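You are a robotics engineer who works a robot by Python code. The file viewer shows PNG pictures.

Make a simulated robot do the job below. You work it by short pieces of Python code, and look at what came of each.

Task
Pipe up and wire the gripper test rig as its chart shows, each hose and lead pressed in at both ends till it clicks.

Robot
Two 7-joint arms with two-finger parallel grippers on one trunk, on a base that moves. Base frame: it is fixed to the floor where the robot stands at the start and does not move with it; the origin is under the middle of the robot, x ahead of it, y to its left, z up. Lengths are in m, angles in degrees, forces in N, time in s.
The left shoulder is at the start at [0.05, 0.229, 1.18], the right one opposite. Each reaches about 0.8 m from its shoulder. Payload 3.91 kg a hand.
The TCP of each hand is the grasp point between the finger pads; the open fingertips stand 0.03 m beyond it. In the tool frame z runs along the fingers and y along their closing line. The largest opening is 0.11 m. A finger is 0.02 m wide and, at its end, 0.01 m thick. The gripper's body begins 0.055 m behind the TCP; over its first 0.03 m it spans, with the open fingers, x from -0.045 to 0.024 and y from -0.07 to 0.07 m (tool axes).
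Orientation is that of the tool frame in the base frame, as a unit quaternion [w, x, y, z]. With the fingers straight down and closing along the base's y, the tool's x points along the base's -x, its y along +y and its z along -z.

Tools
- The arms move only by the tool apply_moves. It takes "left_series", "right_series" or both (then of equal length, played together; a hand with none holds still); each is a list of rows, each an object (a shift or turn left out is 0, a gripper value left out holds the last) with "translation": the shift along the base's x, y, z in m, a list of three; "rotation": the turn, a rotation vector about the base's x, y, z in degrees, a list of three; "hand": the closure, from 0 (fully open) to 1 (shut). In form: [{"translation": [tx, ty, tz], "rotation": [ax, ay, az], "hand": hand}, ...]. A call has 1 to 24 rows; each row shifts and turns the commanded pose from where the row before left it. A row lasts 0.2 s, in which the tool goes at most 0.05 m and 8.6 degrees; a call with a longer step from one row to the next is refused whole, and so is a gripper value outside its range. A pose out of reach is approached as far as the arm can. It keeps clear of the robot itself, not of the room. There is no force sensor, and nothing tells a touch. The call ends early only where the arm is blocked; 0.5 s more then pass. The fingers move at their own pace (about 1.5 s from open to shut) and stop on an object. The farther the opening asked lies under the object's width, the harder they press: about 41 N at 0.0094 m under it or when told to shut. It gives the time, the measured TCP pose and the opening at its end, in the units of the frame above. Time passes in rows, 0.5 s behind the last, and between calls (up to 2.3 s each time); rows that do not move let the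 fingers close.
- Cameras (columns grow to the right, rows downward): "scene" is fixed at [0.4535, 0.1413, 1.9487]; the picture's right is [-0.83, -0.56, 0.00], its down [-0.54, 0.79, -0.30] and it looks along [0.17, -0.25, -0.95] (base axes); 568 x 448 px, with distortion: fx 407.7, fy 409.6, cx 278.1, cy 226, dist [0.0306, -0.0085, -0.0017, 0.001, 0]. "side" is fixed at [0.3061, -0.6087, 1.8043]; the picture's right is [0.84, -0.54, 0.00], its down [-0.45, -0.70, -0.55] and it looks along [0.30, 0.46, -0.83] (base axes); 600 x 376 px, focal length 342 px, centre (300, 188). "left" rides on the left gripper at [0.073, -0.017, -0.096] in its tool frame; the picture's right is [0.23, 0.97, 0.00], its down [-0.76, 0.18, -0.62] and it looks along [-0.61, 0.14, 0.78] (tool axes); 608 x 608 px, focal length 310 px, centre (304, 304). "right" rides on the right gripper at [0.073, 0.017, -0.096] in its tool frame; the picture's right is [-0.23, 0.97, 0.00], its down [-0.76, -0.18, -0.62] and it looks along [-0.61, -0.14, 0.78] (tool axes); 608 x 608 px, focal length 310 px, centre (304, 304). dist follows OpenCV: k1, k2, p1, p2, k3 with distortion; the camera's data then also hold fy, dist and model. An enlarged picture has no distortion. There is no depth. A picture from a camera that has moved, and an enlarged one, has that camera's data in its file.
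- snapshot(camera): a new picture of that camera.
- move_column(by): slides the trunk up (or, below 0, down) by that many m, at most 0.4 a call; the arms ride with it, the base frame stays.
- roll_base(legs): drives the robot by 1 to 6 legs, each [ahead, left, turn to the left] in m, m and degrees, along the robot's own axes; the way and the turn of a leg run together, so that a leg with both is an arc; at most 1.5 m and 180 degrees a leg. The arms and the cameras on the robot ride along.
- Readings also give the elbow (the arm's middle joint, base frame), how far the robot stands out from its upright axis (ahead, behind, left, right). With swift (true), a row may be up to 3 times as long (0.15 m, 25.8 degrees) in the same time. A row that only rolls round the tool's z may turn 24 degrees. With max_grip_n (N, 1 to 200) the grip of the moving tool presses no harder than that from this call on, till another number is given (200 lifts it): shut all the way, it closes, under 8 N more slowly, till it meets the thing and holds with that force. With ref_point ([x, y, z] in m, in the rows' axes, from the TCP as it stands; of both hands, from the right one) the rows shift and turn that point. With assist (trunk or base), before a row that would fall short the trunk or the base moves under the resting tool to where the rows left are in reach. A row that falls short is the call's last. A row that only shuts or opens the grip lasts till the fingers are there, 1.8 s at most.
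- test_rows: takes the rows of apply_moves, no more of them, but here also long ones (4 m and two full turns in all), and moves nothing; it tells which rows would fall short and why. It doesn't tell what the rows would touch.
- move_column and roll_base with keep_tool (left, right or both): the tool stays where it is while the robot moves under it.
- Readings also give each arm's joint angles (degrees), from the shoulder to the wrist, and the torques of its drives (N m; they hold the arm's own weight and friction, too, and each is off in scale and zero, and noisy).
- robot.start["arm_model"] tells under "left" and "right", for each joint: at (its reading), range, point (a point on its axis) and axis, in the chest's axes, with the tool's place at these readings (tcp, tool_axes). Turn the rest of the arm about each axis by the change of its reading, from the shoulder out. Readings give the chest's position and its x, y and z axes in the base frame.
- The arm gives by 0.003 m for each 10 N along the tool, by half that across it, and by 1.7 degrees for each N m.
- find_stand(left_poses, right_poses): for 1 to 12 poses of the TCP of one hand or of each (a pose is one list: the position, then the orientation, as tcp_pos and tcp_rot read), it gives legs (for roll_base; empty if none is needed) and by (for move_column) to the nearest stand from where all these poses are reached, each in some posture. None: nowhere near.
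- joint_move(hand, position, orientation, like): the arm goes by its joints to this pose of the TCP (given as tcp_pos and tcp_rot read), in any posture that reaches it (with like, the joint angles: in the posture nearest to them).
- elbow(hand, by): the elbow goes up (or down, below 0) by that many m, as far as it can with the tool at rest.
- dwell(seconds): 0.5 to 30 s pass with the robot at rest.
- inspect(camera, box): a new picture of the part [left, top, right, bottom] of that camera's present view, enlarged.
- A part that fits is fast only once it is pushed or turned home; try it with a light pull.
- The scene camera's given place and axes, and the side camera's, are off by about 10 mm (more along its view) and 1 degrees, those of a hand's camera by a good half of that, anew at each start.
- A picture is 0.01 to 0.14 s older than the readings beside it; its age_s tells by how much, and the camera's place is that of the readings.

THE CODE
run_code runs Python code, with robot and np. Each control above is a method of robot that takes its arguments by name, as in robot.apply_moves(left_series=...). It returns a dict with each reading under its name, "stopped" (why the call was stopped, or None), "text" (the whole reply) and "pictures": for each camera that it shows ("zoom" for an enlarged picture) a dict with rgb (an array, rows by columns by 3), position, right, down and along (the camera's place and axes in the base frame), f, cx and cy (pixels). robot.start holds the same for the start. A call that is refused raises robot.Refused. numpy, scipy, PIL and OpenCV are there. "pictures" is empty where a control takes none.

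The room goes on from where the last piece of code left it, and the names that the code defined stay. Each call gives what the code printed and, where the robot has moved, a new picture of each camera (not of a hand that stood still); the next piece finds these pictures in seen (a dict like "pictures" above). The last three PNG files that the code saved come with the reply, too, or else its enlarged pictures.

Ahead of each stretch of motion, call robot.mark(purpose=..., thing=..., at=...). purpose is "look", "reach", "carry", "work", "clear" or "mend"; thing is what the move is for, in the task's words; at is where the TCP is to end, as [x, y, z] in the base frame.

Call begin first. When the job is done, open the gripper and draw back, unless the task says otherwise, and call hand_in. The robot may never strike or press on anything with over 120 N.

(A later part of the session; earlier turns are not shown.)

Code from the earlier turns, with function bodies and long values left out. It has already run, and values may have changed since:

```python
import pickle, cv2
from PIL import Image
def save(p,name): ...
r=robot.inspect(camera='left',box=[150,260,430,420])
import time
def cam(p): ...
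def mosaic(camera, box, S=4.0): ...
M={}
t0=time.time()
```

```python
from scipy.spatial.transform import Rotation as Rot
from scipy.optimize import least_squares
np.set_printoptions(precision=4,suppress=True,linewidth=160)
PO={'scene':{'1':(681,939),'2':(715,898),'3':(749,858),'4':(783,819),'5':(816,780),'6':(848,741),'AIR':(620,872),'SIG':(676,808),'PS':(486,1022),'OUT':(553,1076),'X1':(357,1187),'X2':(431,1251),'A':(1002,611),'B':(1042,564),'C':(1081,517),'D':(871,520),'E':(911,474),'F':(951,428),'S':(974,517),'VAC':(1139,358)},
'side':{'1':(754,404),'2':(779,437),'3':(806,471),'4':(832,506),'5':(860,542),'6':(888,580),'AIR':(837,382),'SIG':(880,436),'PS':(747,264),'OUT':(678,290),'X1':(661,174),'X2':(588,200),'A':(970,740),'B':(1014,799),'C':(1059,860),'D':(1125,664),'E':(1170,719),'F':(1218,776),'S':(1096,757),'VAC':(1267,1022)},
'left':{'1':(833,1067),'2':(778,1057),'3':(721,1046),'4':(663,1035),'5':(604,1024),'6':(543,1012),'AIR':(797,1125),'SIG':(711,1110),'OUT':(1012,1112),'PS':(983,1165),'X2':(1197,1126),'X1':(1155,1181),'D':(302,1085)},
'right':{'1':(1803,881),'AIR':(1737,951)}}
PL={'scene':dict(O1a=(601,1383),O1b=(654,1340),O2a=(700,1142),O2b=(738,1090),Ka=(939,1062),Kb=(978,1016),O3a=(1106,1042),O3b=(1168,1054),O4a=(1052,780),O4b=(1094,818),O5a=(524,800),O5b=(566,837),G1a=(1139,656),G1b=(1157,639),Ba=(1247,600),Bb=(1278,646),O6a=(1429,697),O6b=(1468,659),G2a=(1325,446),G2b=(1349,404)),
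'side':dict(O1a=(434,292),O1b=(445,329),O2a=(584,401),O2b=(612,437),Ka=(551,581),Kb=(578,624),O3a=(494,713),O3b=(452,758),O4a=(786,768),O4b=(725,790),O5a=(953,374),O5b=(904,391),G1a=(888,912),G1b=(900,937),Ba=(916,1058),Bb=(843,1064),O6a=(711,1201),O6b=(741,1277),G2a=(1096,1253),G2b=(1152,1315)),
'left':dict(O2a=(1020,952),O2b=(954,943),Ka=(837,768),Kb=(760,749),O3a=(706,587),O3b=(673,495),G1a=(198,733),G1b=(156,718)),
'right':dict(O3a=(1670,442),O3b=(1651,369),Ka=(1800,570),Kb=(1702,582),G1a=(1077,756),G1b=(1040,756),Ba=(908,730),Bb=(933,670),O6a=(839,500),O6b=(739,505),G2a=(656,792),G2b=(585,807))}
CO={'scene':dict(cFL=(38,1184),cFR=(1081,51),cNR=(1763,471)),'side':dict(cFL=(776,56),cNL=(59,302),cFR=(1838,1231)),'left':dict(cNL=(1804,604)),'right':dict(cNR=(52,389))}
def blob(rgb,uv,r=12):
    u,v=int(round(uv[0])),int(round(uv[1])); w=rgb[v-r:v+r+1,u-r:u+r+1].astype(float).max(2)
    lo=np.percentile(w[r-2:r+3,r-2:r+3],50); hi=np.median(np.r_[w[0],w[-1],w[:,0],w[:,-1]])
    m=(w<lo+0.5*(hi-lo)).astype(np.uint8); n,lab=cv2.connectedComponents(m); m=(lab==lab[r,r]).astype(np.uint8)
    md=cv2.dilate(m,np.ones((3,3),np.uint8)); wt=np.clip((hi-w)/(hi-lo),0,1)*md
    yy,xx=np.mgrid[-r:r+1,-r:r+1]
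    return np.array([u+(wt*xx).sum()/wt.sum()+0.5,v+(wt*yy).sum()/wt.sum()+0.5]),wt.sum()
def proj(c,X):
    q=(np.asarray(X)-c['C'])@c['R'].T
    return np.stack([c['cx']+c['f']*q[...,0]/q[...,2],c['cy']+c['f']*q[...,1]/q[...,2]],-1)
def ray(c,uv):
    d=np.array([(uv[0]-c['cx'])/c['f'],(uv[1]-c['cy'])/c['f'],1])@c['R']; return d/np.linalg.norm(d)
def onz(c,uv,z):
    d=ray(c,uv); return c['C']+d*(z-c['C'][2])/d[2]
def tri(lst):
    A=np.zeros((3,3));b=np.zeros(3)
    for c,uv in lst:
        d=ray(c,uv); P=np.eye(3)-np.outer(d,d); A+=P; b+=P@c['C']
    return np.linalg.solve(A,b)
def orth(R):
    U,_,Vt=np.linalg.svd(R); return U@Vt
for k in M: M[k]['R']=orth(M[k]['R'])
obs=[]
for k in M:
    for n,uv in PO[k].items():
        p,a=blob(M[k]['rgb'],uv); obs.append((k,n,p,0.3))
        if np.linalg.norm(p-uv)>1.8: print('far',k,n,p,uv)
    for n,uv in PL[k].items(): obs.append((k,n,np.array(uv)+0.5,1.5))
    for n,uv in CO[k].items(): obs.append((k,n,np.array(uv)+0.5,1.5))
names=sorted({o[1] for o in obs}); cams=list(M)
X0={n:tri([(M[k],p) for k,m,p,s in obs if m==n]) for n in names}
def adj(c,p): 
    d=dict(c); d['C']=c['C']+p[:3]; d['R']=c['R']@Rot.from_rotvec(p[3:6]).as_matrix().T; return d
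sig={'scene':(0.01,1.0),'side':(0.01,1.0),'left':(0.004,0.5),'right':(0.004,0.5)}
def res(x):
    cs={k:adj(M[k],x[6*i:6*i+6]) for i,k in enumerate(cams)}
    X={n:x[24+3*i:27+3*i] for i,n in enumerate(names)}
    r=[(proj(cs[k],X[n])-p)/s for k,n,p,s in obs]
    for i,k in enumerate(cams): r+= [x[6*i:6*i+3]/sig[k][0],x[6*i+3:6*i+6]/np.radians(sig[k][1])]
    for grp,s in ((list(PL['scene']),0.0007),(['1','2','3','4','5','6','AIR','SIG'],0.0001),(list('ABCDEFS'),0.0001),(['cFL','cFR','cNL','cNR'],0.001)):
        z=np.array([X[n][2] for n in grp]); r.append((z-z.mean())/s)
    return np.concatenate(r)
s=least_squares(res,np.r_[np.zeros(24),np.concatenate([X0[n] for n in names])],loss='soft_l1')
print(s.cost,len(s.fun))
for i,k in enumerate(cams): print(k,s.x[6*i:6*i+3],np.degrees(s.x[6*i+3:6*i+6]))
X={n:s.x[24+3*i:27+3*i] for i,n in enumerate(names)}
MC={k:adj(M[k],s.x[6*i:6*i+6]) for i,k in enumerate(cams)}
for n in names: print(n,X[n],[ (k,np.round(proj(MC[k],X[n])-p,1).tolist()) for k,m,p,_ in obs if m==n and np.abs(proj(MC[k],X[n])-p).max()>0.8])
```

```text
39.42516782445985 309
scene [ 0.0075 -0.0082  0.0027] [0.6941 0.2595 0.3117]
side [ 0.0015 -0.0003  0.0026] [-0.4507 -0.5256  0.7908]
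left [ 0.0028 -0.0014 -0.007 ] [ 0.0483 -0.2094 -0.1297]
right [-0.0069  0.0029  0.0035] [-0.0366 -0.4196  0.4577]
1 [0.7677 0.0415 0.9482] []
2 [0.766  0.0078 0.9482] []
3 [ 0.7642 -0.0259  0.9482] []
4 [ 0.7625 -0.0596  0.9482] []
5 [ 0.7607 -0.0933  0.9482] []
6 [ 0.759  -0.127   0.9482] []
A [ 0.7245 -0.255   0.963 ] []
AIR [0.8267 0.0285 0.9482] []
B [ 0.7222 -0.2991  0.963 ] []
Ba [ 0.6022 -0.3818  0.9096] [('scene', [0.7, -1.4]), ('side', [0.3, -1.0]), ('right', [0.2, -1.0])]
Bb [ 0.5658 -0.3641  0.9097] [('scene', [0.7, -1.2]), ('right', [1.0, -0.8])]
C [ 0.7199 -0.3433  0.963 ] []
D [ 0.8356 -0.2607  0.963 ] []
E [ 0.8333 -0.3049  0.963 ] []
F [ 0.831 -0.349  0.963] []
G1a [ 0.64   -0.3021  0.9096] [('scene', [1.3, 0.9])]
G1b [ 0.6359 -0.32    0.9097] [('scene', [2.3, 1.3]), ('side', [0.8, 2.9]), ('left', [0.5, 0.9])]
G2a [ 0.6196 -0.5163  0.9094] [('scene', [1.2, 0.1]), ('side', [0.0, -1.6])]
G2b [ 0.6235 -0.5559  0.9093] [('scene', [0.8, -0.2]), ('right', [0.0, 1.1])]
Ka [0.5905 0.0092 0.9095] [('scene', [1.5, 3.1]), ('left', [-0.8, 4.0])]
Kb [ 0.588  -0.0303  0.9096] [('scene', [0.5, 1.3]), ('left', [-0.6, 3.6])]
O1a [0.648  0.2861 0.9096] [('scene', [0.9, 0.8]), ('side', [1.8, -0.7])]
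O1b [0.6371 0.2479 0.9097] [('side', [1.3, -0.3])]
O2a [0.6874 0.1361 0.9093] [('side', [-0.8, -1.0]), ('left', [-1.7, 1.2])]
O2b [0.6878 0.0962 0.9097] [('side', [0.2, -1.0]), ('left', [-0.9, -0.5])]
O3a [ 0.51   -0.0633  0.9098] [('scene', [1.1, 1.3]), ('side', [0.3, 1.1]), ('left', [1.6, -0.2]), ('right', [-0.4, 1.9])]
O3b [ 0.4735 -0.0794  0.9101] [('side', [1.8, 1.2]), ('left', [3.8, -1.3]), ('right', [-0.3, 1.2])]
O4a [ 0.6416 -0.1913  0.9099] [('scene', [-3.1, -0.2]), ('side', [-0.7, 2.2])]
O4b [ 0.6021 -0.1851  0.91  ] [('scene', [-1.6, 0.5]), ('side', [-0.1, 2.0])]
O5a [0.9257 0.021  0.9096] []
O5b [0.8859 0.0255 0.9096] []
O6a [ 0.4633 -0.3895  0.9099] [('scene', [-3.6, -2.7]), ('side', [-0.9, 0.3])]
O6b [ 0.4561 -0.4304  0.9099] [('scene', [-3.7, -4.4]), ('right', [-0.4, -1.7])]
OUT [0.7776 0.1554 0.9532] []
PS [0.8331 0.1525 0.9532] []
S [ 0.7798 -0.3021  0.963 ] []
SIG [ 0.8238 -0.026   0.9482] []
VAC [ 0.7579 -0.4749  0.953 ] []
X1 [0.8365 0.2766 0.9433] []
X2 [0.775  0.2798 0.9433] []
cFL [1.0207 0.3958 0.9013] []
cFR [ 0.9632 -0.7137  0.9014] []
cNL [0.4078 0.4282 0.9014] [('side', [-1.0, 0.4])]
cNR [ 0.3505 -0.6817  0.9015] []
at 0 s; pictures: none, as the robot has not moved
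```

```python
def ortho(c,z,x0=0.33,x1=1.03,y0=-0.72,y1=0.44,res=0.0008,grid=0.1):
    ys=np.arange(y1,y0,-res); xs=np.arange(x1,x0,-res)
    Y,Xg=np.meshgrid(ys,xs); uv=proj(c,np.stack([Xg,Y,np.full_like(Y,z)],-1)).astype(np.float32)-0.5
    im=cv2.remap(c['rgb'],uv[...,0],uv[...,1],cv2.INTER_CUBIC)
    if grid:
        for x in np.arange(np.ceil(x0/grid)*grid,x1,grid):
            v=int(round((x1-x)/res)); cv2.line(im,(0,v),(12,v),(0,255,255),1); cv2.putText(im,'%.2f'%x,(14,v+4),0,0.4,(0,255,255),1)
            for y in np.arange(np.ceil(y0/grid)*grid,y1,grid):
                u=int(round((y1-y)/res)); cv2.drawMarker(im,(u,v),(0,255,255),0,5,1)
        for y in np.arange(np.ceil(y0/grid)*grid,y1,grid):
            u=int(round((y1-y)/res)); cv2.putText(im,'%.2f'%y,(u-14,12),0,0.4,(0,255,255),1)
    return im
im=ortho(MC['side'],0.905)
for n in X:
    cv2.putText(im,n,(int((0.44-X[n][1])/0.0008)+8,int((1.03-X[n][0])/0.0008)),0,0.4,(255,255,255),1)
    cv2.circle(im,(int((0.44-X[n][1])/0.0008),int((1.03-X[n][0])/0.0008)),2,(255,255,255),-1)
Image.fromarray(im).save('a.png')
# plug close-ups
tiles=[]
for k,n in (('left','O3b'),('left','Kb'),('side','Ba'),('side','G2b')):
    p=X[n]; c=MC[k]; uv=proj(c,p); base=robot.start['pictures'][k]; S=c['f']/base['f']
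    u=(uv[0]-c['cx'])/S+base['cx']; v=(uv[1]-c['cy'])/S+base['cy']
    z=robot.inspect(camera=k,box=[int(u-35),int(v-30),int(u+35),int(v+30)])['pictures']['zoom']
    cz=cam(z); cz['C']=c['C']; cz['R']=c['R']; cz['rgb']=z['rgb']
    tiles.append(ortho(cz,0.9095,p[0]-0.035,p[0]+0.035,p[1]-0.035,p[1]+0.035,0.0002,0)[:350,:350])
Image.fromarray(np.hstack(tiles)).save('b.png')
```

```text
at 0 s; pictures: a.png, b.png
```

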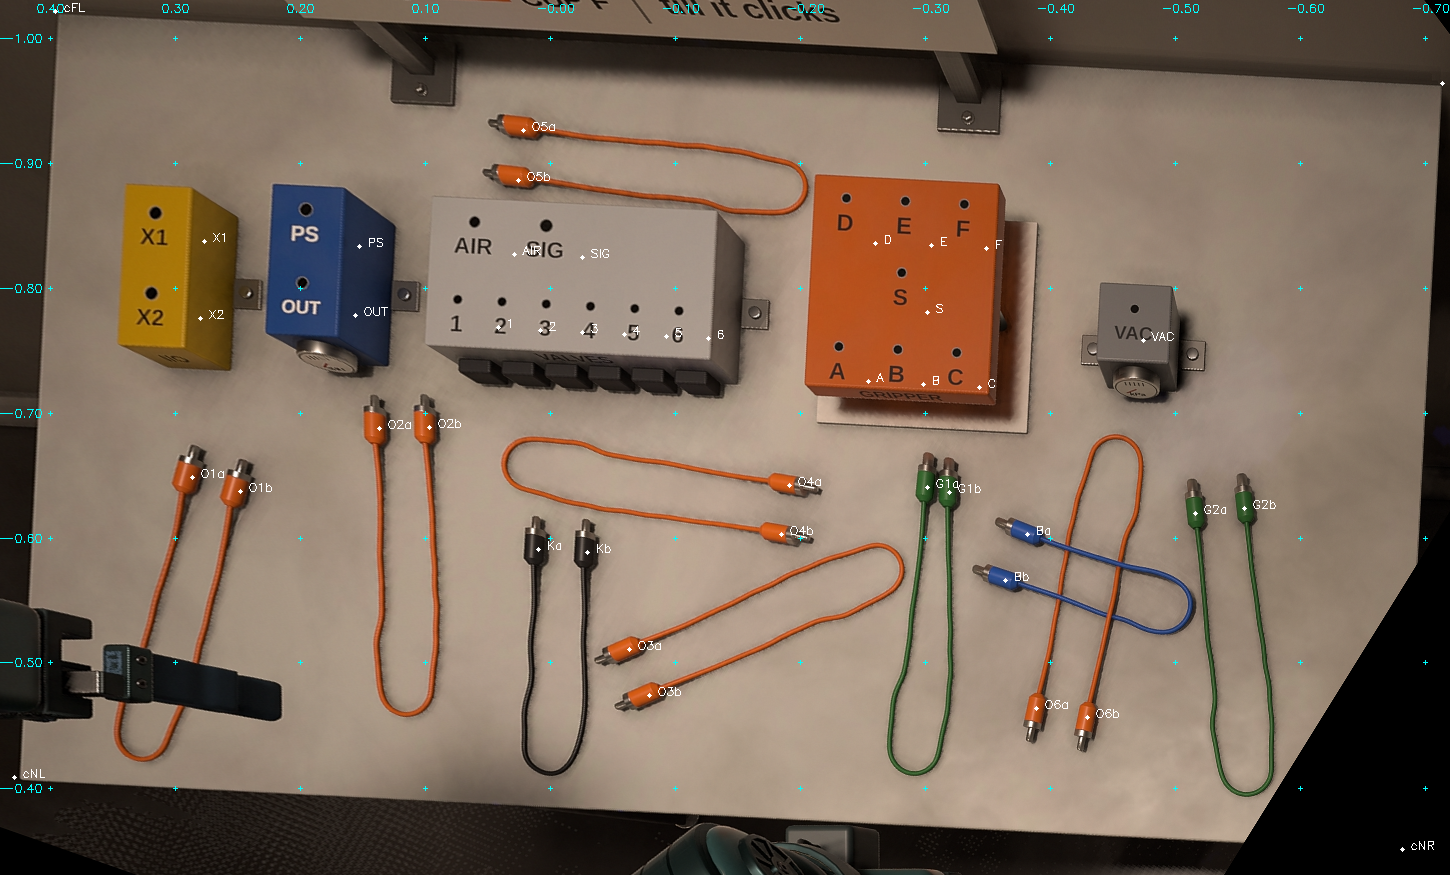

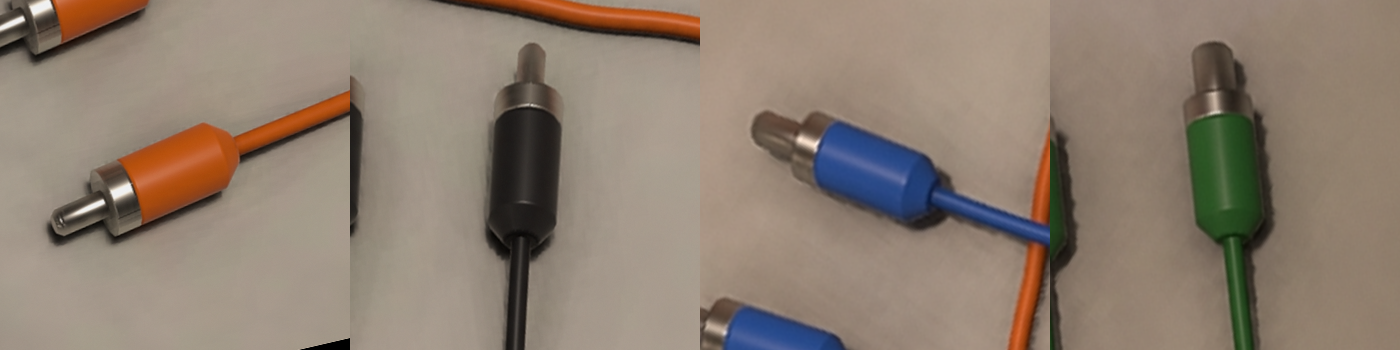

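```python
a=robot.inspect(camera='side',box=[140,20,290,150])['pictures']['zoom']['rgb']
b=robot.inspect(camera='scene',box=[450,90,568,220])['pictures']['zoom']['rgb']
c=robot.inspect(camera='side',box=[0,90,300,376])['pictures']['zoom']['rgb']
d=robot.inspect(camera='scene',box=[290,230,568,448])['pictures']['zoom']['rgb']
def gam(im,g=0.6): return (255*(im/255.)**g).astype(np.uint8)
def grid(ims,n=2):
    h=max(i.shape[0] for i in ims); w=max(i.shape[1] for i in ims); rows=(len(ims)+n-1)//n
    o=np.zeros((rows*h,n*w,3),np.uint8)
    for k,i in enumerate(ims): o[k//n*h:k//n*h+i.shape[0],k%n*w:k%n*w+i.shape[1]]=i
    return o
Image.fromarray(gam(grid([a,c,b,d]))).save('a.png')
# chart corners
for n,p,q in (('topR',(797-0,11),None),):
    pass
print('chart bottom-left',tri([(MC['scene'],(328,883)),(MC['side'],(912,193))]))
print('chart bottom-right',tri([(MC['scene'],(845,322)),(MC['side'],(1394,718))]))
d_=ray(MC['side'],(1641,339)); print([MC['side']['C']+d_*(x-MC['side']['C'][0])/d_[0] for x in (0.94,0.96,0.98)])
d_=ray(MC['scene'],(55,694)); print([MC['scene']['C']+d_*(x-MC['scene']['C'][0])/d_[0] for x in (0.96,0.98,1.0)])
for k,uv in (('scene',(50,688)),): pass
print('VAC top',[onz(MC['scene'],p,0.953) for p in ((1140,320),(1207,362),(1161,415),(1094,372))])
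print('plate',[onz(MC['scene'],p,0.963) for p in ((954,392),(1137,515),(1018,667),(830,536))])
print('valves',[onz(MC['scene'],p,0.9482) for p in ((783,651),(913,743),(703,1000),(565,899))])
print('blue',[onz(MC['scene'],p,0.9532) for p in ((495,972),(631,1076),(573,1147),(436,1040))])
print('yellow',[onz(MC['scene'],p,0.9433) for p in ((362,1134),(512,1257),(454,1327),(304,1199))])
```

```text
chart bottom-left [0.9667 0.14   0.968 ]
chart bottom-right [ 0.9402 -0.3741  0.9687]
[array([ 0.94  , -0.3746,  1.2766]), array([ 0.96  , -0.3672,  1.2598]), array([ 0.98  , -0.3598,  1.2431])]
[array([0.96  , 0.1404, 1.2856]), array([0.98  , 0.1407, 1.2589]), array([1.    , 0.141 , 1.2322])]
VAC top [array([ 0.7747, -0.5012,  0.953 ]), array([ 0.7172, -0.4991,  0.953 ]), array([ 0.7208, -0.4452,  0.953 ]), array([ 0.7782, -0.4475,  0.953 ])]
plate [array([ 0.8462, -0.3736,  0.963 ]), array([ 0.6899, -0.3658,  0.963 ]), array([ 0.6935, -0.2285,  0.963 ]), array([ 0.8516, -0.2356,  0.963 ])]
valves [array([ 0.8329, -0.1545,  0.9482]), array([ 0.7233, -0.1502,  0.9482]), array([0.7323, 0.0645, 0.9482]), array([0.8449, 0.0623, 0.9482])]
blue [array([0.8493, 0.1246, 0.9532]), array([0.7385, 0.1278, 0.9532]), array([0.7407, 0.182 , 0.9532]), array([0.8519, 0.1787, 0.9532])]
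yellow [array([0.8555, 0.25  , 0.9433]), array([0.7324, 0.2547, 0.9433]), array([0.7351, 0.3058, 0.9433]), array([0.8587, 0.2999, 0.9433])]
at 0 s; pictures: a.png
```

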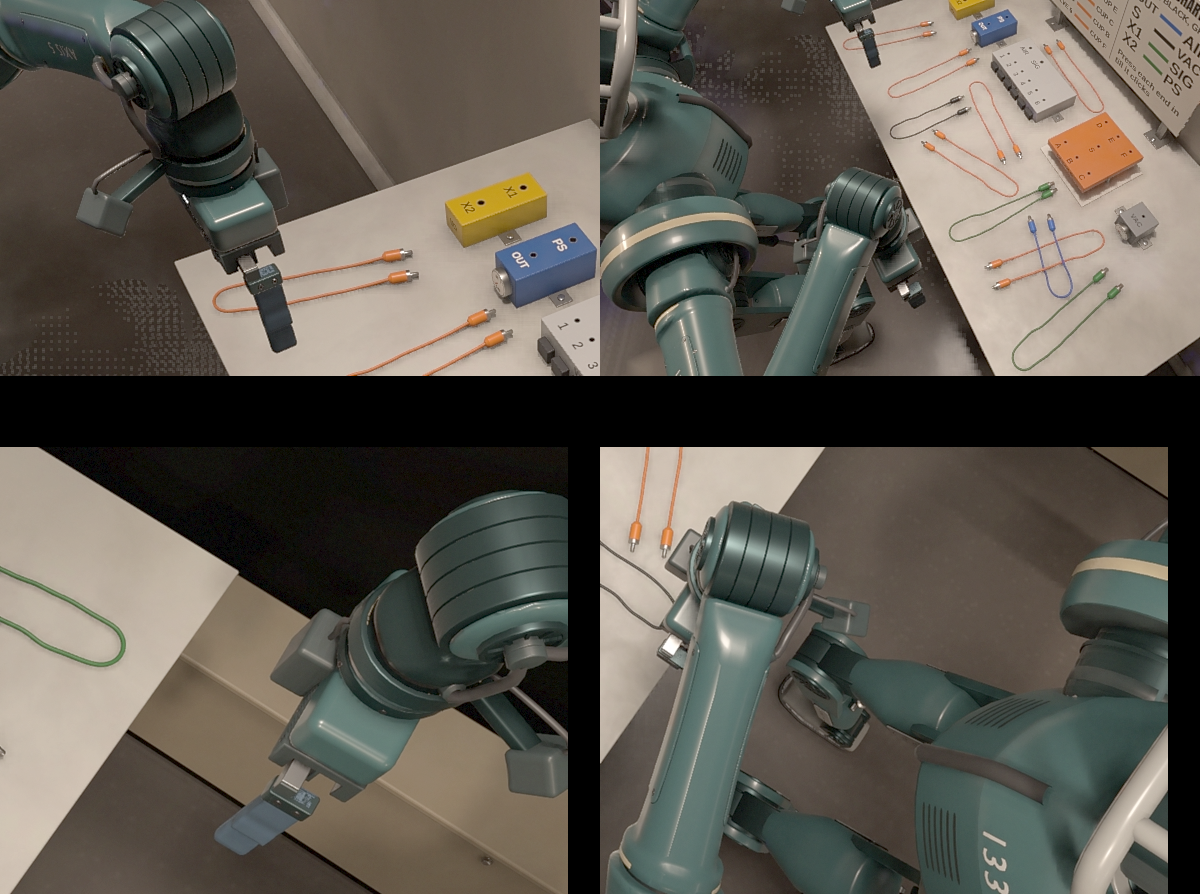

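```python
def Tof(r,h):
    q=r[h+'_tcp_rot']; return np.array(r[h+'_tcp_pos'],float),Rot.from_quat([q[1],q[2],q[3],q[0]]).as_matrix()
def zoom(camera,P,half,cal=None,S=None):
    # enlarged picture round world point P, with the calibrated camera for fixed ones
    base=robot.start['pictures'][camera]; H,W=base['rgb'].shape[:2]
    c=dict(cal if cal is not None else MC[camera]); c.update(f=base['f'],cx=base['cx'],cy=base['cy'])
    u,v=proj(c,P); hw=half; hh=half*H/W
    u=np.clip(u,hw,W-hw); v=np.clip(v,hh,H-hh)
    z=robot.inspect(camera=camera,box=[int(u-hw),int(v-hh),int(u+hw),int(v+hh)])['pictures']['zoom']
    c.update(f=z['f'],cx=z['cx'],cy=z['cy'],rgb=z['rgb']); return c
def drawbox(im,c,p,R,b,col):
    import itertools
    V=np.array(list(itertools.product(b[0],b[1],b[2]))); uv=proj(c,p+V@R.T)-0.5
    for i in range(8):
        for j in range(i):
            if bin(i^j).count('1')==1: cv2.line(im,tuple(np.round(uv[i]).astype(int).tolist()),tuple(np.round(uv[j]).astype(int).tolist()),col,1,cv2.LINE_AA)
HB=[((-0.01,0.01),(0.055,0.065),(-0.045,0.03)),((-0.01,0.01),(-0.065,-0.055),(-0.045,0.03)),((-0.024,0.024),(-0.055,0.055),(-0.11,-0.055)),((-0.06,-0.024),(-0.025,0.025),(-0.12,-0.075)),((0.06,0.10),(-0.02,0.02),(-0.125,-0.09)),((-0.04,0.04),(-0.04,0.04),(-0.23,-0.11))]
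ims=[]
for k,h,hf in (('side','left',75),('scene','right',85),('side','right',80),('scene','left',85)):
    p,R=Tof(robot.start,h); c=zoom(k,p+R@[0,0,-0.08],hf); im=gam(c['rgb']).copy()
    for i,b in enumerate(HB):
        b=list(b)
        if i==4: b[1]=tuple(np.array(b[1])+(-0.017 if h=='left' else 0.017))
        drawbox(im,c,p,R,b,[(255,255,0),(255,255,0),(255,0,0),(0,255,0),(255,0,255),(0,128,255)][i])
    ims.append(im)
Image.fromarray(grid(ims)).save('a.png')
print([onz(MC['left'],p,0) for p in ((300,45),(1205,360))],onz(MC['right'],(557,20),0))
```

```text
[array([ 0.3956, -0.6515,  0.    ]), array([0.4481, 0.3881, 0.    ])] [ 0.3953 -0.6456  0.    ]
at 0 s; pictures: a.png
```

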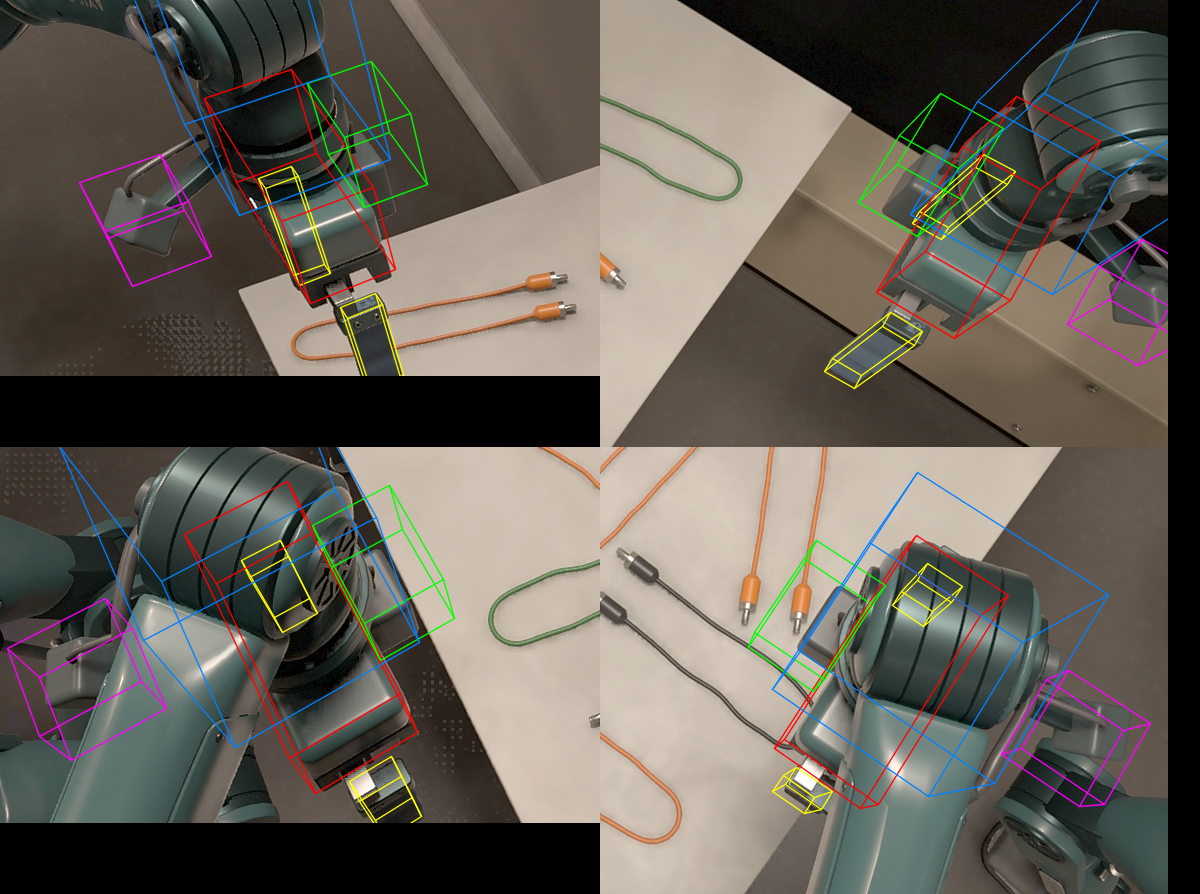

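```python
sc=dict(MC['scene']); b0=robot.start['pictures']['scene']; sc.update(f=b0['f'],cx=b0['cx'],cy=b0['cy'])
for n,uv,zs in (('chest',(443,385),(1.0,1.1,1.2)),('kneeR',(385,330),(0.1,0.3,0.45,0.6)),('kneeL',(356,405),(0.1,0.3,0.45,0.6)),('toe',(375,345),(0.0,0.05))):
    print(n,[onz(sc,uv,z) for z in zs])
d_=ray(MC['right'],(530,100)); P=MC['right']['C']+d_*(0.41-MC['right']['C'][0])/d_[0]; print(P, onz(MC['right'],(1100,115),P[2]))
AM=robot.start['arm_model']
def fk(h,q,full=False):
    m=AM[h]; Rm=np.eye(3); t=np.zeros(3); pts=[]; axs=[]
    for i in range(7):
        a=np.array(m['axis'][i]); a=a/np.linalg.norm(a); p=np.array(m['point'][i])
        pts.append(Rm@p+t); axs.append(Rm@a)
        th=np.radians(q[i]-m['at'][i]); K=np.array([[0,-a[2],a[1]],[a[2],0,-a[0]],[-a[1],a[0],0]])
        Ri=np.eye(3)+np.sin(th)*K+(1-np.cos(th))*K@K
        t=Rm@(p-Ri@p)+t; Rm=Rm@Ri
    P=Rm@np.array(m['tcp'])+t; R=Rm@orth(np.array(m['tool_axes']).T)
    return (P,R,np.array(pts),np.array(axs)) if full else (P,R)
for h in AM:
    print(h,fk(h,AM[h]['at'])); print(fk(h,np.zeros(7),True))
print(robot.start['text'][:1500])
```

```text
chest [array([ 0.1232, -0.0048,  1.    ]), array([0.1587, 0.0097, 1.1   ]), array([0.1942, 0.0242, 1.2   ])]
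kneeR [array([ 0.1205, -0.1916,  0.1   ]), array([ 0.1572, -0.1565,  0.3   ]), array([ 0.1848, -0.1302,  0.45  ]), array([ 0.2124, -0.1039,  0.6   ])]
kneeL [array([0.0663, 0.141 , 0.1   ]), array([0.109 , 0.1402, 0.3   ]), array([0.141 , 0.1395, 0.45  ]), array([0.1729, 0.1389, 0.6   ])]
toe [array([ 0.1061, -0.1253,  0.    ]), array([ 0.1152, -0.1186,  0.05  ])]
[ 0.41   -0.6269  0.281 ] [ 0.5307 -0.1472  0.281 ]
left (array([0.4164, 0.0099, 0.0545]), array([[-1.    , -0.0005,  0.0001],
       [-0.0005,  1.    , -0.0002],
       [-0.0001, -0.0002, -1.    ]]))
(array([ 0.0499,  0.229 , -0.8   ]), array([[-1.    ,  0.    , -0.0001],
       [ 0.    ,  1.    , -0.0001],
       [ 0.0001, -0.0001, -1.    ]]), array([[ 0.05  ,  0.1646,  0.    ],
       [ 0.05  ,  0.229 ,  0.    ],
       [ 0.05  ,  0.229 , -0.093 ],
       [ 0.07  ,  0.2289, -0.31  ],
       [ 0.0499,  0.2289, -0.4061],
       [ 0.05  ,  0.229 , -0.61  ],
       [ 0.0499,  0.229 , -0.665 ]]), array([[ 0.    , -1.    ,  0.    ],
       [ 1.    ,  0.    , -0.    ],
       [ 0.    ,  0.    ,  1.    ],
       [ 0.0001, -1.    ,  0.0001],
       [ 0.0001,  0.0001,  1.    ],
       [-0.0001, -1.    ,  0.0001],
       [ 0.0001,  0.0001,  1.    ]]))
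right (array([ 0.2985, -0.3765,  0.0071]), array([[-1.    , -0.    , -0.0004],
       [ 0.    ,  1.    , -0.0021],
       [ 0.0004, -0.0021, -1.    ]]))
(array([ 0.0502, -0.2289, -0.7999]), array([[-1.    , -0.0001,  0.0001],
       [-0.0001,  1.    ,  0.0002],
       [-0.0001,  0.0002, -1.    ]]), array([[ 0.05  , -0.1646,  0.    ],
       [ 0.05  , -0.229 ,  0.    ],
       [ 0.05  , -0.229 , -0.093 ],
       [ 0.07  , -0.229 , -0.31  ],
       [ 0.05  , -0.2289, -0.406 ],
       [ 0.0501, -0.2289, -0.6099],
       [ 0.0501, -0.2289, -0.6649]]), array([[ 0.    , -1.    ,  0.    ],
       [-1.    ,  0.    , -0.0001],
       [ 0.    ,  0.0001, -1.    ],
       [ 0.    , -1.    , -0.0001],
       [ 0.    ,  0.0001, -1.    ],
       [ 0.0001, -1.    , -0.0001],
       [ 0.0001,  0.0002, -1.    ]]))
t: 0.0
left_tcp_pos: [0.4175, 0.0101, 1.2348]
left_tcp_rot: [0.0, 0.0, 1.0, 0.001]
left_gripper_width: 0.11
left_joint angles: [120.8, 12.9, -85.9, 80.3, -61.4, 104.8, -107.6]
left_joint torques: [13.38, 2.09, 8.41, -3.34, -0.05, 0.04, -0.07]
left_elbow: [0.3122, 0.2789, 1.3353]
right_tcp_pos: [0.2984, -0.3773, 1.1865]
right_tcp_rot: [0.0, 0.0, 1.0, -0.001]
right_gripper_width: 0.1099
right_joint angles: [-1.8, 102.5, 34.8, 117.7, -61.9, 111.7, -142.7]
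right_joint torques: [3.84, 8.0, 3.48, -1.85, 0.04, 0.01, 0.01]
right_elbow: [0.071, -0.5288, 1.2575]
trunk travel left (down, up): [-0.4, 0.103]
robot x, y, heading: [-0.001, -0.0011, -0.0]
stands out: [0.461, 0.295, 0.339, 0.597]
chest position: [-0.0001, -0.0007, 1.1793]
chest axes: [[1.0, 0.0, 0.0], [0.0, 1.0, 0.0], [0.0, 0.0, 1.0]]
at 0 s; pictures: none, as the robot has not moved
```

```python
lib=r'''
RNG=np.array(AM['left']['range'])
def Rax(a,t):
    c,s=np.cos(t),np.sin(t); x,y,z=a; K=np.array([[0,-z,y],[z,0,-x],[-y,x,0.]]); return np.eye(3)+s*K+(1-c)*K@K
def armdef(h):
    s=1 if h=='left' else -1
    ax=np.array([[0,-1,0],[s,0,0],[0,0,s],[0,-1,0],[0,0,s],[0,-1,0],[0,0,s]],float)
    return s,ax
R0T=np.diag([-1.,1,-1])
def fk2(h,q):
    s,ax=armdef(h); q=np.radians(q); S=np.array([0.05,0.229*s,0])
    R3=Rax(ax[0],q[0])@Rax(ax[1],q[1])@Rax(ax[2],q[2]); E=S+R3@[0.02,0,-0.31]
    R4=R3@Rax(ax[3],q[3]); W=E+R4@[-0.02,0,-0.30]
    R7=R4@Rax(ax[4],q[4])@Rax(ax[5],q[5])@Rax(ax[6],q[6])
    return W+R7@[0,0,-0.19],R7@R0T,E,W
def ik_all(h,p,R,n=72):
    # p,R in chest frame; all solutions over the swivel
    s,ax=armdef(h); S=np.array([0.05,0.229*s,0]); W=p-R[:,2]*0.19; d=W-S; L=np.linalg.norm(d)
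    l1=np.hypot(0.02,0.31); l2=np.hypot(0.02,0.30)
    if L>l1+l2-1e-4: return np.zeros((0,7)),np.zeros((0,3))
    q4=np.arccos(np.clip((L*L-l1*l1-l2*l2)/(2*l1*l2),-1,1))+np.arctan2(0.02,0.31)+np.arctan2(0.02,0.30)
    R34=Rax(ax[3],q4); v=np.array([0.02,0,-0.31])+R34@[-0.02,0,-0.30]
    Ra=Rot.align_vectors([d/L],[v/L])[0].as_matrix()
    sw=np.linspace(0,2*np.pi,n,endpoint=False)
    R3=Rot.from_rotvec(sw[:,None]*d/L).as_matrix()@Ra
    import warnings
    with warnings.catch_warnings():
        warnings.simplefilter('ignore')
        e=Rot.from_matrix(R3).as_euler('YXZ',degrees=True)
        Rw=np.transpose(R3@R34,(0,2,1))@(R@R0T.T); w=Rot.from_matrix(Rw).as_euler('ZYZ',degrees=True)
    wr=lambda a:(a+180)%360-180
    out=[];E=[]
    for f1 in (0,1):
        ee=e if not f1 else np.c_[e[:,0]+180,180-e[:,1],e[:,2]+180]
        for f2 in (0,1):
            ww=w if not f2 else np.c_[w[:,0]+180,-w[:,1],w[:,2]+180]
            q=wr(np.c_[-ee[:,0],s*ee[:,1],s*ee[:,2],np.full(n,np.degrees(q4)),s*ww[:,0],-ww[:,1],s*ww[:,2]])
            ok=((q>RNG[:,0])&(q<RNG[:,1])).all(1); out.append(q[ok]); E.append((S+R3@[0.02,0,-0.31])[ok])
    return np.concatenate(out),np.concatenate(E)
def margin(q): return np.minimum(q-RNG[:,0],RNG[:,1]-q).min(-1)
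def Rz(d): return Rax((0,0,1),np.radians(d))
def frame(a,u,phi):
    f=np.radians(phi); z=np.cos(f)*a-np.sin(f)*u; x=-np.sin(f)*a-np.cos(f)*u
    return np.c_[x,np.cross(z,x),z]
def hv(d): return np.array([np.cos(np.radians(d)),np.sin(np.radians(d)),0])
UP=np.array([0,0,1.])
def Rpick(psi,phi): return frame(hv(psi),UP,phi)
def Rins(beta,phi): return frame(-UP,hv(beta),phi)
def best(h,p,R,base,pos6=True):
    Rb=Rz(base[2]); c=np.array([base[0],base[1],base[3]])
    q,E=ik_all(h,Rb.T@(p-c),Rb.T@R)
    s=1 if h=='left' else -1
    ok=(E[:,2]+base[3]>1.0)&((E[:,1]*s>0.22)|(E[:,0]>0.27))
    if pos6: ok&=q[:,5]>0
    if not ok.any(): return None
    q=q[ok]; return q[np.argmax(margin(q))]
'''
open('lib1.py','w').write(lib); exec(lib)
for h in AM:
    p,R,E,W=fk2(h,AM[h]['at']); print(p,E); q,_=ik_all(h,p,R,720); print(q[np.argmin(np.abs(q-AM[h]['at']).sum(1))])
HEAD=dict(O1a=-14,O1b=-15,O2a=0,O2b=-2,Ka=-2,Kb=-2,O3a=115,O3b=113,O4a=-98,O4b=-100,O5a=84,O5b=84,G1a=-3,G1b=0,Ba=70,Bb=70,O6a=173,O6b=170,G2a=5,G2b=6)
def mg(q): return '  -' if q is None else '%3d'%margin(q)
bases=[(0.14,-0.1,0,1.18),(0.14,-0.1,0,1.27),(0.18,-0.1,0,1.27),(0.14,-0.2,0,1.27),(0.14,0,0,1.27),(0.2,-0.05,20,1.18)]
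for n in HEAD:
    R=Rpick(HEAD[n],48); p=X[n]+UP*0.023-hv(HEAD[n])*0.013
    print(n.ljust(4),' | '.join(mg(best('left',p,R,b))+mg(best('right',p,R,b)) for b in bases))
for n in PO['scene']:
    print(n.ljust(4),' | '.join(' '.join(mg(best(h,X[n]+UP*0.03+hv(be)*0.022,Rins(be,48),b)) for h,be in (('left',150),('left',180),('right',180),('right',210))) for b in bases))
r=robot.test_rows(right_series=[dict(translation=[0.1,0.1,-0.1],rotation=[0,-40,0])]); print(r)
```

```text
[0.4164 0.0099 0.0545] [0.3126 0.2787 0.1584]
[ 120.7836   12.8761  -85.8603   80.34    -61.4184  104.8799 -107.5818]
[ 0.2985 -0.3765  0.0071] [ 0.0689 -0.5291  0.0779]
[  -1.774   102.5513   34.706   117.75    -61.9146  111.6875 -142.6972]
O1a   22  - |  29  - |  27  - |  31  - |  19  - |  31  -
O1b   28  - |  26  - |  23  - |  25  - |  13  - |  29  -
O2a   22  - |   8  - |   3  - |  15  - |  13 10 |  24 25
O2b   22  - |   8  - |   3  - |  12  - |  14 16 |  26 29
Ka    16 17 |   6 15 |   4 14 |   -  - |  17 19 |  23 17
Kb    19 23 |  10 18 |   9 17 |   -  6 |  20 16 |  21 10
O3a   12 42 |  12 50 |  14 42 |  19 33 |   - 45 |   -  9
O3b   12 32 |  11 40 |  13 32 |  19 38 |   - 36 |   -  1
O4a   37 13 |  34 13 |  39 16 |  49  - |  15 20 |   6 16
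O4b   41 15 |  39 15 |  41 16 |  54  - |  21 20 |  11 16
O5a    -  - |   -  - |   -  - |   -  - |   -  - |   - 14
O5b    -  - |   -  - |   -  - |   -  - |   -  - |   - 46
G1a    2 18 |   0  4 |   2  0 |  17 13 |   -  5 |   -  -
G1b    - 16 |   -  2 |   -  - |  14 10 |   -  8 |   -  -
Ba     - 43 |   - 52 |   - 43 |   - 43 |   - 61 |   - 27
Bb     - 34 |   - 42 |   - 34 |   - 35 |   - 55 |   - 22
O6a    - 19 |   - 25 |   - 27 |   - 30 |   - 21 |   - 23
O6b    - 18 |   - 25 |   - 26 |   - 29 |   - 21 |   - 27
G2a    - 30 |   - 27 |   - 24 |   - 12 |   - 25 |   - 23
G2b    - 36 |   - 32 |   - 29 |   - 19 |   - 31 |   - 32
1     44  26   8  23 |  33  15   5  20 |  26  11   9  20 |  55  12   -   - |  23  20  22  23 |  39  26  29  21
2     40  27  15  29 |  28  17  12  25 |  21  13  14  20 |  46  11   -   5 |  22  23  24  22 |  34  22  28  19
3     37  28  22  34 |  25  19  18  24 |  18  16  19  17 |  38  13   -  14 |  22  23  21  22 |  29  18  27  17
4     35  29  27  35 |  22  20  22  22 |  15  18  22  15 |  32  15   6  21 |  23  20  19  23 |  24  12  23  17
5     34  30  30  34 |  21  23  24  21 |  14  20  21  14 |  27  17  13  25 |  25  15  17  26 |  19   6  20  17
6     34  28  29  34 |  20  23  21  21 |  14  22  19  14 |  24  18  18  23 |  22   9  15  29 |  13   0  16  16
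AIR   53  31   1  18 |  49  23   -  13 |  36  17   5  20 |  64  21   -   - |  40  27  20  33 |  28  20  30  25
SIG   49  32  16  29 |  42  24  12  25 |  29  21  17  28 |  55  21   -   - |  33  21  27  39 |  21  11  26  24
PS    69  35   -   - |  62  24   -   - |  63  16   -   - |  50  34   -   - |  54  23   -   4 |  41  34  25  32
OUT   55  28   -   - |  60  14   -   - |  51   9   -   - |  69  23   -   - |  38  16   -  16 |  51  30  25  29
X1    52  46   -   - |  42  40   -   - |  59  28   -   - |   -  48   -   - |  58  24   -   - |  48  43   -  14
X2    68  37   -   - |  65  25   -   - |  64  20   -   - |  42  54   -   - |  64  13   -   - |  61  34   -  17
A     23   9  24  37 |  21   7  12  29 |  19   9   8  23 |  18  22  19  18 |   0   -   9  47 |   -   -   3  10
B     15   -  23  37 |  13   -   9  36 |  15   0   5  30 |  21  16  15  21 |   -   -  12  49 |   -   -   4  13
C      6   -  23  39 |   4   -   8  45 |   7   -   4  36 |  21   9  12  26 |   -   -  16  54 |   -   -   6  18
D      8   -  33  58 |   0   -  25  56 |  13   -  19  46 |  26  14  27  45 |   -   -  26  62 |   -   -  21  34
E      -   -  33  63 |   -   -  24  61 |   1   -  18  54 |  18   2  26  48 |   -   -  29  58 |   -   -  23  37
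F      -   -  35  68 |   -   -  24  64 |   -   -  17  61 |   7   -  24  53 |   -   -  34  53 |   -   -  26  41
S      9   -  28  52 |   5   -  16  49 |  11   -  11  39 |  26  13  20  32 |   -   -  18  65 |   -   -  15  25
VAC    -   -  36  62 |   -   -  23  69 |   -   -  19  58 |   -   -  12  57 |   -   -  48  52 |   -   -  28  40
{'stopped': None, 'text': 'every row is in reach', 'every row is in reach': '', 'pictures': {}}
at 0 s; pictures: scene, side
```

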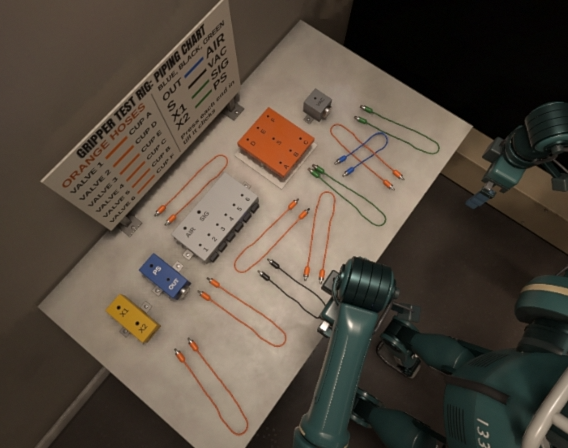

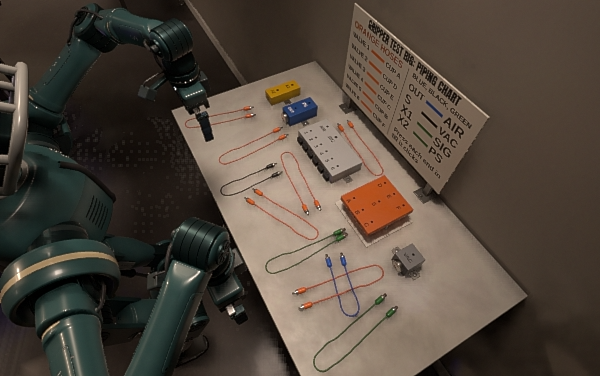

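```python
lib=r'''
from scipy.sparse import lil_matrix
PORTS=list(PO['scene'])
BASEP=robot.start['pictures']
def tiny(): Image.new('RGB',(8,8)).save('t.png')
def corr(c,p):
    # correction in the camera's own axes
    d=dict(c); d['C']=c['C']+c['R'].T@p[:3]; d['R']=Rot.from_rotvec(p[3:6]).as_matrix()@c['R']; return d
def rawcam(p):
    c=cam(p); c['R']=orth(c['R']); return c
def zoomat(k,craw,P,half=50,pc=None):
    # craw: raw camera now; returns raw camera with the zoom's intrinsics
    b=BASEP[k]; H,W=b['rgb'].shape[:2]; c=corr(craw,CAL[k] if pc is None else pc); c.update(f=b['f'],cx=b['cx'],cy=b['cy'])
    if (np.asarray(P)-c['C'])@c['R'][2]<0.02: return None
    u,v=proj(c,P)
    if not(2<u<W-2 and 2<v<H-2): return None
    hw=half; hh=half*H/W; u=np.clip(u,hw,W-hw); v=np.clip(v,hh,H-hh)
    z=robot.inspect(camera=k,box=[int(u-hw),int(v-hh),int(u+hw),int(v+hh)])['pictures']['zoom']
    d=dict(craw); d.update(f=z['f'],cx=z['cx'],cy=z['cy'],rgb=z['rgb']); return d
def patch(c,P,half,res,ex=(1,0,0),ey=(0,1,0)):
    g=np.arange(-half,half+res/2,res); A,B=np.meshgrid(g,g)
    uv=proj(c,np.asarray(P)+A[...,None]*np.array(ex)+B[...,None]*np.array(ey)).astype(np.float32)-0.5
    return cv2.remap(c['rgb'],uv[...,0],uv[...,1],cv2.INTER_LINEAR,borderMode=cv2.BORDER_CONSTANT),g
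HR={n:0.0031 for n in PORTS}; HR.update(AIR=0.0039,OUT=0.0039,SIG=0.0046,PS=0.0046,X1=0.0046,X2=0.0046)
def findhole(c,n,search=0.006,P=None):
    # c: corrected camera with rgb. returns world point on the port's plane, radius, fit error
    P=X[n] if P is None else P; r=HR[n]; res=0.0001
    im,g=patch(c,P,search+2*r,res); w=im.astype(np.float32).max(2); w=cv2.GaussianBlur(w,(0,0),1.2)
    k=int(1.5*r/res); yy,xx=np.mgrid[-k:k+1,-k:k+1]; T=(np.hypot(xx,yy)*res>r).astype(np.float32)
    m=cv2.matchTemplate(w,T,cv2.TM_CCOEFF_NORMED); _,sc,_,(i,j)=cv2.minMaxLoc(m)
    if sc<0.75: return None
    c0=np.array([i+k,j+k],float); th=np.linspace(0,2*np.pi,48,endpoint=False); rr=np.arange(0.5*r,1.5*r,res/2)/res
    for it in range(2):
        px=(c0[0]+np.cos(th)[:,None]*rr).astype(np.float32); py=(c0[1]+np.sin(th)[:,None]*rr).astype(np.float32)
        pr=cv2.remap(w,px,py,cv2.INTER_LINEAR); lo=np.median(pr[:,:5]); hi=np.median(pr.max(1)); t=lo+0.4*(hi-lo)
        ok=(pr[:,0]<t)&(pr.max(1)>lo+0.6*(hi-lo))
        if ok.sum()<40: return None
        e=np.array([ (lambda a,q: rr[q-1]+(t-a[q-1])/(a[q]-a[q-1])*(rr[1]-rr[0]))(a,np.argmax(a>t)) for a in pr[ok]])
        A=np.c_[np.cos(th[ok]),np.sin(th[ok]),np.ones(ok.sum())]; s=np.linalg.lstsq(A,e,rcond=None)[0]; c0=c0+s[:2]; err=np.std(A@s-e)*res
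    if err>0.00022 or abs(s[2]*res-r)>0.0006: return None
    return P+np.array([g[0]+c0[0]*res,g[0]+c0[1]*res,0]),s[2]*res,err
def nrm(c,uv): return np.array([(uv[0]-c['cx'])/c['f'],(uv[1]-c['cy'])/c['f']])
def addview(k,craw,names=None,search=0.008,verbose=True,half=None):
    ob={}; zs=[]; half=half or (50 if k in('left','right') else 48)
    for n in (names or PORTS):
        if n in USED: continue
        z=None
        for y in zs:
            cc=corr(y,CAL[k]); uv=proj(cc,X[n]); mg=0.016*cc['f']/np.linalg.norm(X[n]-cc['C']); H,W=y['rgb'].shape[:2]
            if mg<uv[0]<W-mg and mg<uv[1]<H-mg and (X[n]-cc['C'])@cc['R'][2]>0: z=y;break
        if z is None:
            if k in('left','right'):
                cc=corr(craw,CAL[k]); cc.update(f=309.9,cx=304,cy=304); uv=proj(cc,X[n])
                if uv[1]>405+(uv[0]-304)*(0.125 if k=='left' else -0.125)-(15 if k=='left' else 15): continue
            z=zoomat(k,craw,X[n],half)
            if z is None: continue
            zs.append(z)
        cc=corr(z,CAL[k]); f=findhole(cc,n,search)
        if f is not None: ob[n]=(nrm(cc,proj(cc,f[0])),0.25/(BASEP[k]['f']*5),f[0]-X[n],f[1])
    if verbose: print(k,' '.join('%s(%.1f,%.1f)'%(n,o[2][0]*1e3,o[2][1]*1e3) for n,o in ob.items()))
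    v=dict(k=k,c={a:craw[a] for a in 'CR'},ob={n:o[:2] for n,o in ob.items()},off={n:o[2] for n,o in ob.items()},rad={n:o[3] for n,o in ob.items()})
    if ob: VIEWS.append(v)
    return v
KS=['scene','side','left','right']
def bundle(verbose=True):
    names=sorted({n for v in VIEWS for n in v['ob']}); ix={n:i for i,n in enumerate(names)}
    hv_=[i for i,v in enumerate(VIEWS) if v['k'] in('left','right')]; o1=24; o2=24+3*len(names)
    pk=[(np.array([ix[n] for n in v['ob']]),np.array([o[0] for o in v['ob'].values()]),np.array([o[1] for o in v['ob'].values()])) for v in VIEWS]
    grp=[([ix[n] for n in g if n in ix],s) for g,s in ((list(PL['scene']),0.0007),(['1','2','3','4','5','6','AIR','SIG'],0.00005),(list('ABCDEFS'),0.00005),(['X1','X2'],0.00005),(['PS','OUT'],0.00005),(['cFL','cFR','cNL','cNR'],0.001))]
    def res(x):
        P=x[o1:o2].reshape(-1,3); r=[]
        for i,v in enumerate(VIEWS):
            j=KS.index(v['k']); p=x[6*j:6*j+6]
            if i in hv_:
                e=x[o2+6*hv_.index(i):][:6]; p=p+e; r+=[e[:3]/SIGP,e[3:]/np.radians(SIGR)]
            c=corr(v['c'],p); q=(P[pk[i][0]]-c['C'])@c['R'].T
            r.append(((q[:,:2]/q[:,2:]-pk[i][1])/pk[i][2][:,None]).ravel())
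        for j,k in enumerate(KS):
            s=(0.01,1.0) if j<2 else (0.005,0.6); r+=[x[6*j:6*j+3]/s[0],x[6*j+3:6*j+6]/np.radians(s[1])]
        for k,Pt,uv,s in FING:
            j=KS.index(k); c=corr(MOUNT[k],x[6*j:6*j+6]); q=c['R']@(Pt-c['C']); r.append((q[:2]/q[2]-uv)/s)
        for g,s in grp: z=P[g,2]; r.append((z-z.mean())/s)
        return np.concatenate(r)
    x0=np.r_[np.concatenate([CAL[k] for k in KS]),np.concatenate([X[n] for n in names]),np.concatenate([VIEWS[i].get('e',np.zeros(6)) for i in hv_])]
    s=least_squares(res,x0,loss='soft_l1',f_scale=2,x_scale=1e-3,max_nfev=25)
    old={n:X[n].copy() for n in X}
    for j,k in enumerate(KS): CAL[k]=s.x[6*j:6*j+6]
    for n in names: X[n]=s.x[o1+3*ix[n]:][:3]
    for a,i in enumerate(hv_): VIEWS[i]['e']=s.x[o2+6*a:][:6]
    cov=np.linalg.inv(s.jac.T@s.jac); sd=np.sqrt(np.diag(cov))
    if verbose:
        print('cost',round(s.cost,1),len(s.fun),'port shift mm',np.round(1e3*np.mean([X[n]-old[n] for n in PORTS],0),2),'sd',np.round(1e3*sd[o1+3*ix['4']:][:3],2))
        for j,k in enumerate(KS):
            if j>1 or verbose>1: print(k,np.round(CAL[k][:3]*1e3,2),np.round(np.degrees(CAL[k][3:]),2),'sd',np.round(sd[6*j:6*j+3]*1e3,2))
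        for i in hv_[-3:]: print(' view',i,np.round(VIEWS[i]['e'][:3]*1e3,2),np.round(np.degrees(VIEWS[i]['e'][3:]),3))
'''
open('lib2.py','w').write(lib); exec(lib)
SIGP,SIGR=0.0005,0.08
USED=set(); VIEWS=[]; CAL={}; RAW={k:rawcam(BASEP[k]) for k in KS}
for k in KS:
    CAL[k]=np.r_[M[k]['R']@(MC[k]['C']-M[k]['C']),Rot.from_matrix(MC[k]['R']@M[k]['R'].T).as_rotvec()]
MOUNT={}
for h in ('left','right'):
    p,R=Tof(robot.start,h); MOUNT[h]=dict(C=R.T@(RAW[h]['C']-p),R=RAW[h]['R']@R); print(h,MOUNT[h])
for k in KS:
    v=addview(k,RAW[k],search=0.003); print({n:round(r*1e3,2) for n,r in v['rad'].items()})
    if not v['ob']: VIEWS.append(v)
    for kk,n,p,sg in obs:
        if kk==k and n not in v['ob']: v['ob'][n]=(nrm(M[k],p),(0.6 if n in PORTS else 2.0)/M[k]['f'])
# fingertip corners, enlarged
ims=[];FZ={}
for h,uv in (('left',(166,233)),('left',(417,282)),('right',(192,292)),('right',(413,250))):
    z=robot.inspect(camera=h,box=[uv[0]-38,uv[1]-38,uv[0]+38,uv[1]+38])['pictures']['zoom']; c=corr(MOUNT[h],CAL[h]); c.update(f=z['f'],cx=z['cx'],cy=z['cy'])
    im=gam(z['rgb'],0.5).copy(); sy=-1 if uv[0]<304 else 1
    drawbox(im,c,np.zeros(3),np.eye(3),((-0.01,0.01),(0.055*sy,0.065*sy),(-0.02,0.03)),(255,255,0)); ims.append(im); FZ[h,sy]=z
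Image.fromarray(grid(ims)).save('a.png')
```

```text
left {'C': array([ 0.0737, -0.0166, -0.0957]), 'R': array([[ 0.2278,  0.9737,  0.0014],
       [-0.7613,  0.179 , -0.6232],
       [-0.6071,  0.1409,  0.782 ]])}
right {'C': array([ 0.0727,  0.0171, -0.0961]), 'R': array([[-0.2283,  0.9736,  0.0006],
       [-0.7626, -0.1785, -0.6218],
       [-0.6052, -0.1424,  0.7832]])}
scene 1(0.1,0.0) 2(0.1,-0.0) 3(0.1,-0.0) 4(0.1,-0.1) 5(0.0,-0.0) 6(0.1,-0.0) AIR(0.1,-0.0) SIG(0.1,0.0) PS(0.1,-0.1) OUT(-0.0,-0.0) X1(-0.0,0.0) X2(-0.1,0.0) A(0.1,0.0) B(0.1,-0.0) C(0.1,-0.0) D(0.1,-0.1) E(0.1,-0.0) F(0.1,-0.1) S(0.1,-0.0) VAC(0.0,-0.0)
{'1': np.float64(3.28), '2': np.float64(3.28), '3': np.float64(3.27), '4': np.float64(3.27), '5': np.float64(3.26), '6': np.float64(3.25), 'AIR': np.float64(4.04), 'SIG': np.float64(4.57), 'PS': np.float64(4.44), 'OUT': np.float64(3.92), 'X1': np.float64(4.63), 'X2': np.float64(4.63), 'A': np.float64(3.18), 'B': np.float64(3.17), 'C': np.float64(3.16), 'D': np.float64(3.19), 'E': np.float64(3.18), 'F': np.float64(3.16), 'S': np.float64(3.16), 'VAC': np.float64(3.06)}
side 1(0.0,0.0) 2(0.0,-0.0) 3(-0.0,-0.0) 4(0.0,0.0) 5(0.0,-0.0) 6(0.0,0.0) AIR(0.1,0.1) SIG(0.0,0.0) PS(0.0,-0.0) OUT(-0.0,-0.0) X1(0.0,0.0) X2(-0.0,-0.0) A(0.0,-0.0) B(0.0,0.0) C(0.0,0.0) D(0.0,0.1) E(0.0,0.0) F(0.1,0.1) S(-0.0,0.1) VAC(0.0,0.0)
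{'1': np.float64(3.12), '2': np.float64(3.12), '3': np.float64(3.17), '4': np.float64(3.16), '5': np.float64(3.18), '6': np.float64(3.16), 'AIR': np.float64(3.92), 'SIG': np.float64(4.48), 'PS': np.float64(4.26), 'OUT': np.float64(3.68), 'X1': np.float64(4.44), 'X2': np.float64(4.44), 'A': np.float64(3.15), 'B': np.float64(3.17), 'C': np.float64(3.17), 'D': np.float64(3.16), 'E': np.float64(3.16), 'F': np.float64(3.17), 'S': np.float64(3.13), 'VAC': np.float64(3.12)}
left 1(0.1,0.1) 2(0.0,0.0) 3(0.0,0.0) 4(0.0,0.0) 5(-0.0,0.0) 6(0.0,0.0) AIR(0.0,0.0) SIG(0.1,-0.0) PS(0.0,-0.1) OUT(-0.1,-0.0) X1(0.0,-0.1) X2(0.0,-0.0) D(0.0,-0.0)
{'1': np.float64(3.23), '2': np.float64(3.23), '3': np.float64(3.25), '4': np.float64(3.23), '5': np.float64(3.23), '6': np.float64(3.23), 'AIR': np.float64(4.02), 'SIG': np.float64(4.55), 'PS': np.float64(4.38), 'OUT': np.float64(3.87), 'X1': np.float64(4.56), 'X2': np.float64(4.57), 'D': np.float64(3.21)}
right 
{}
at 0 s; pictures: a.png
```

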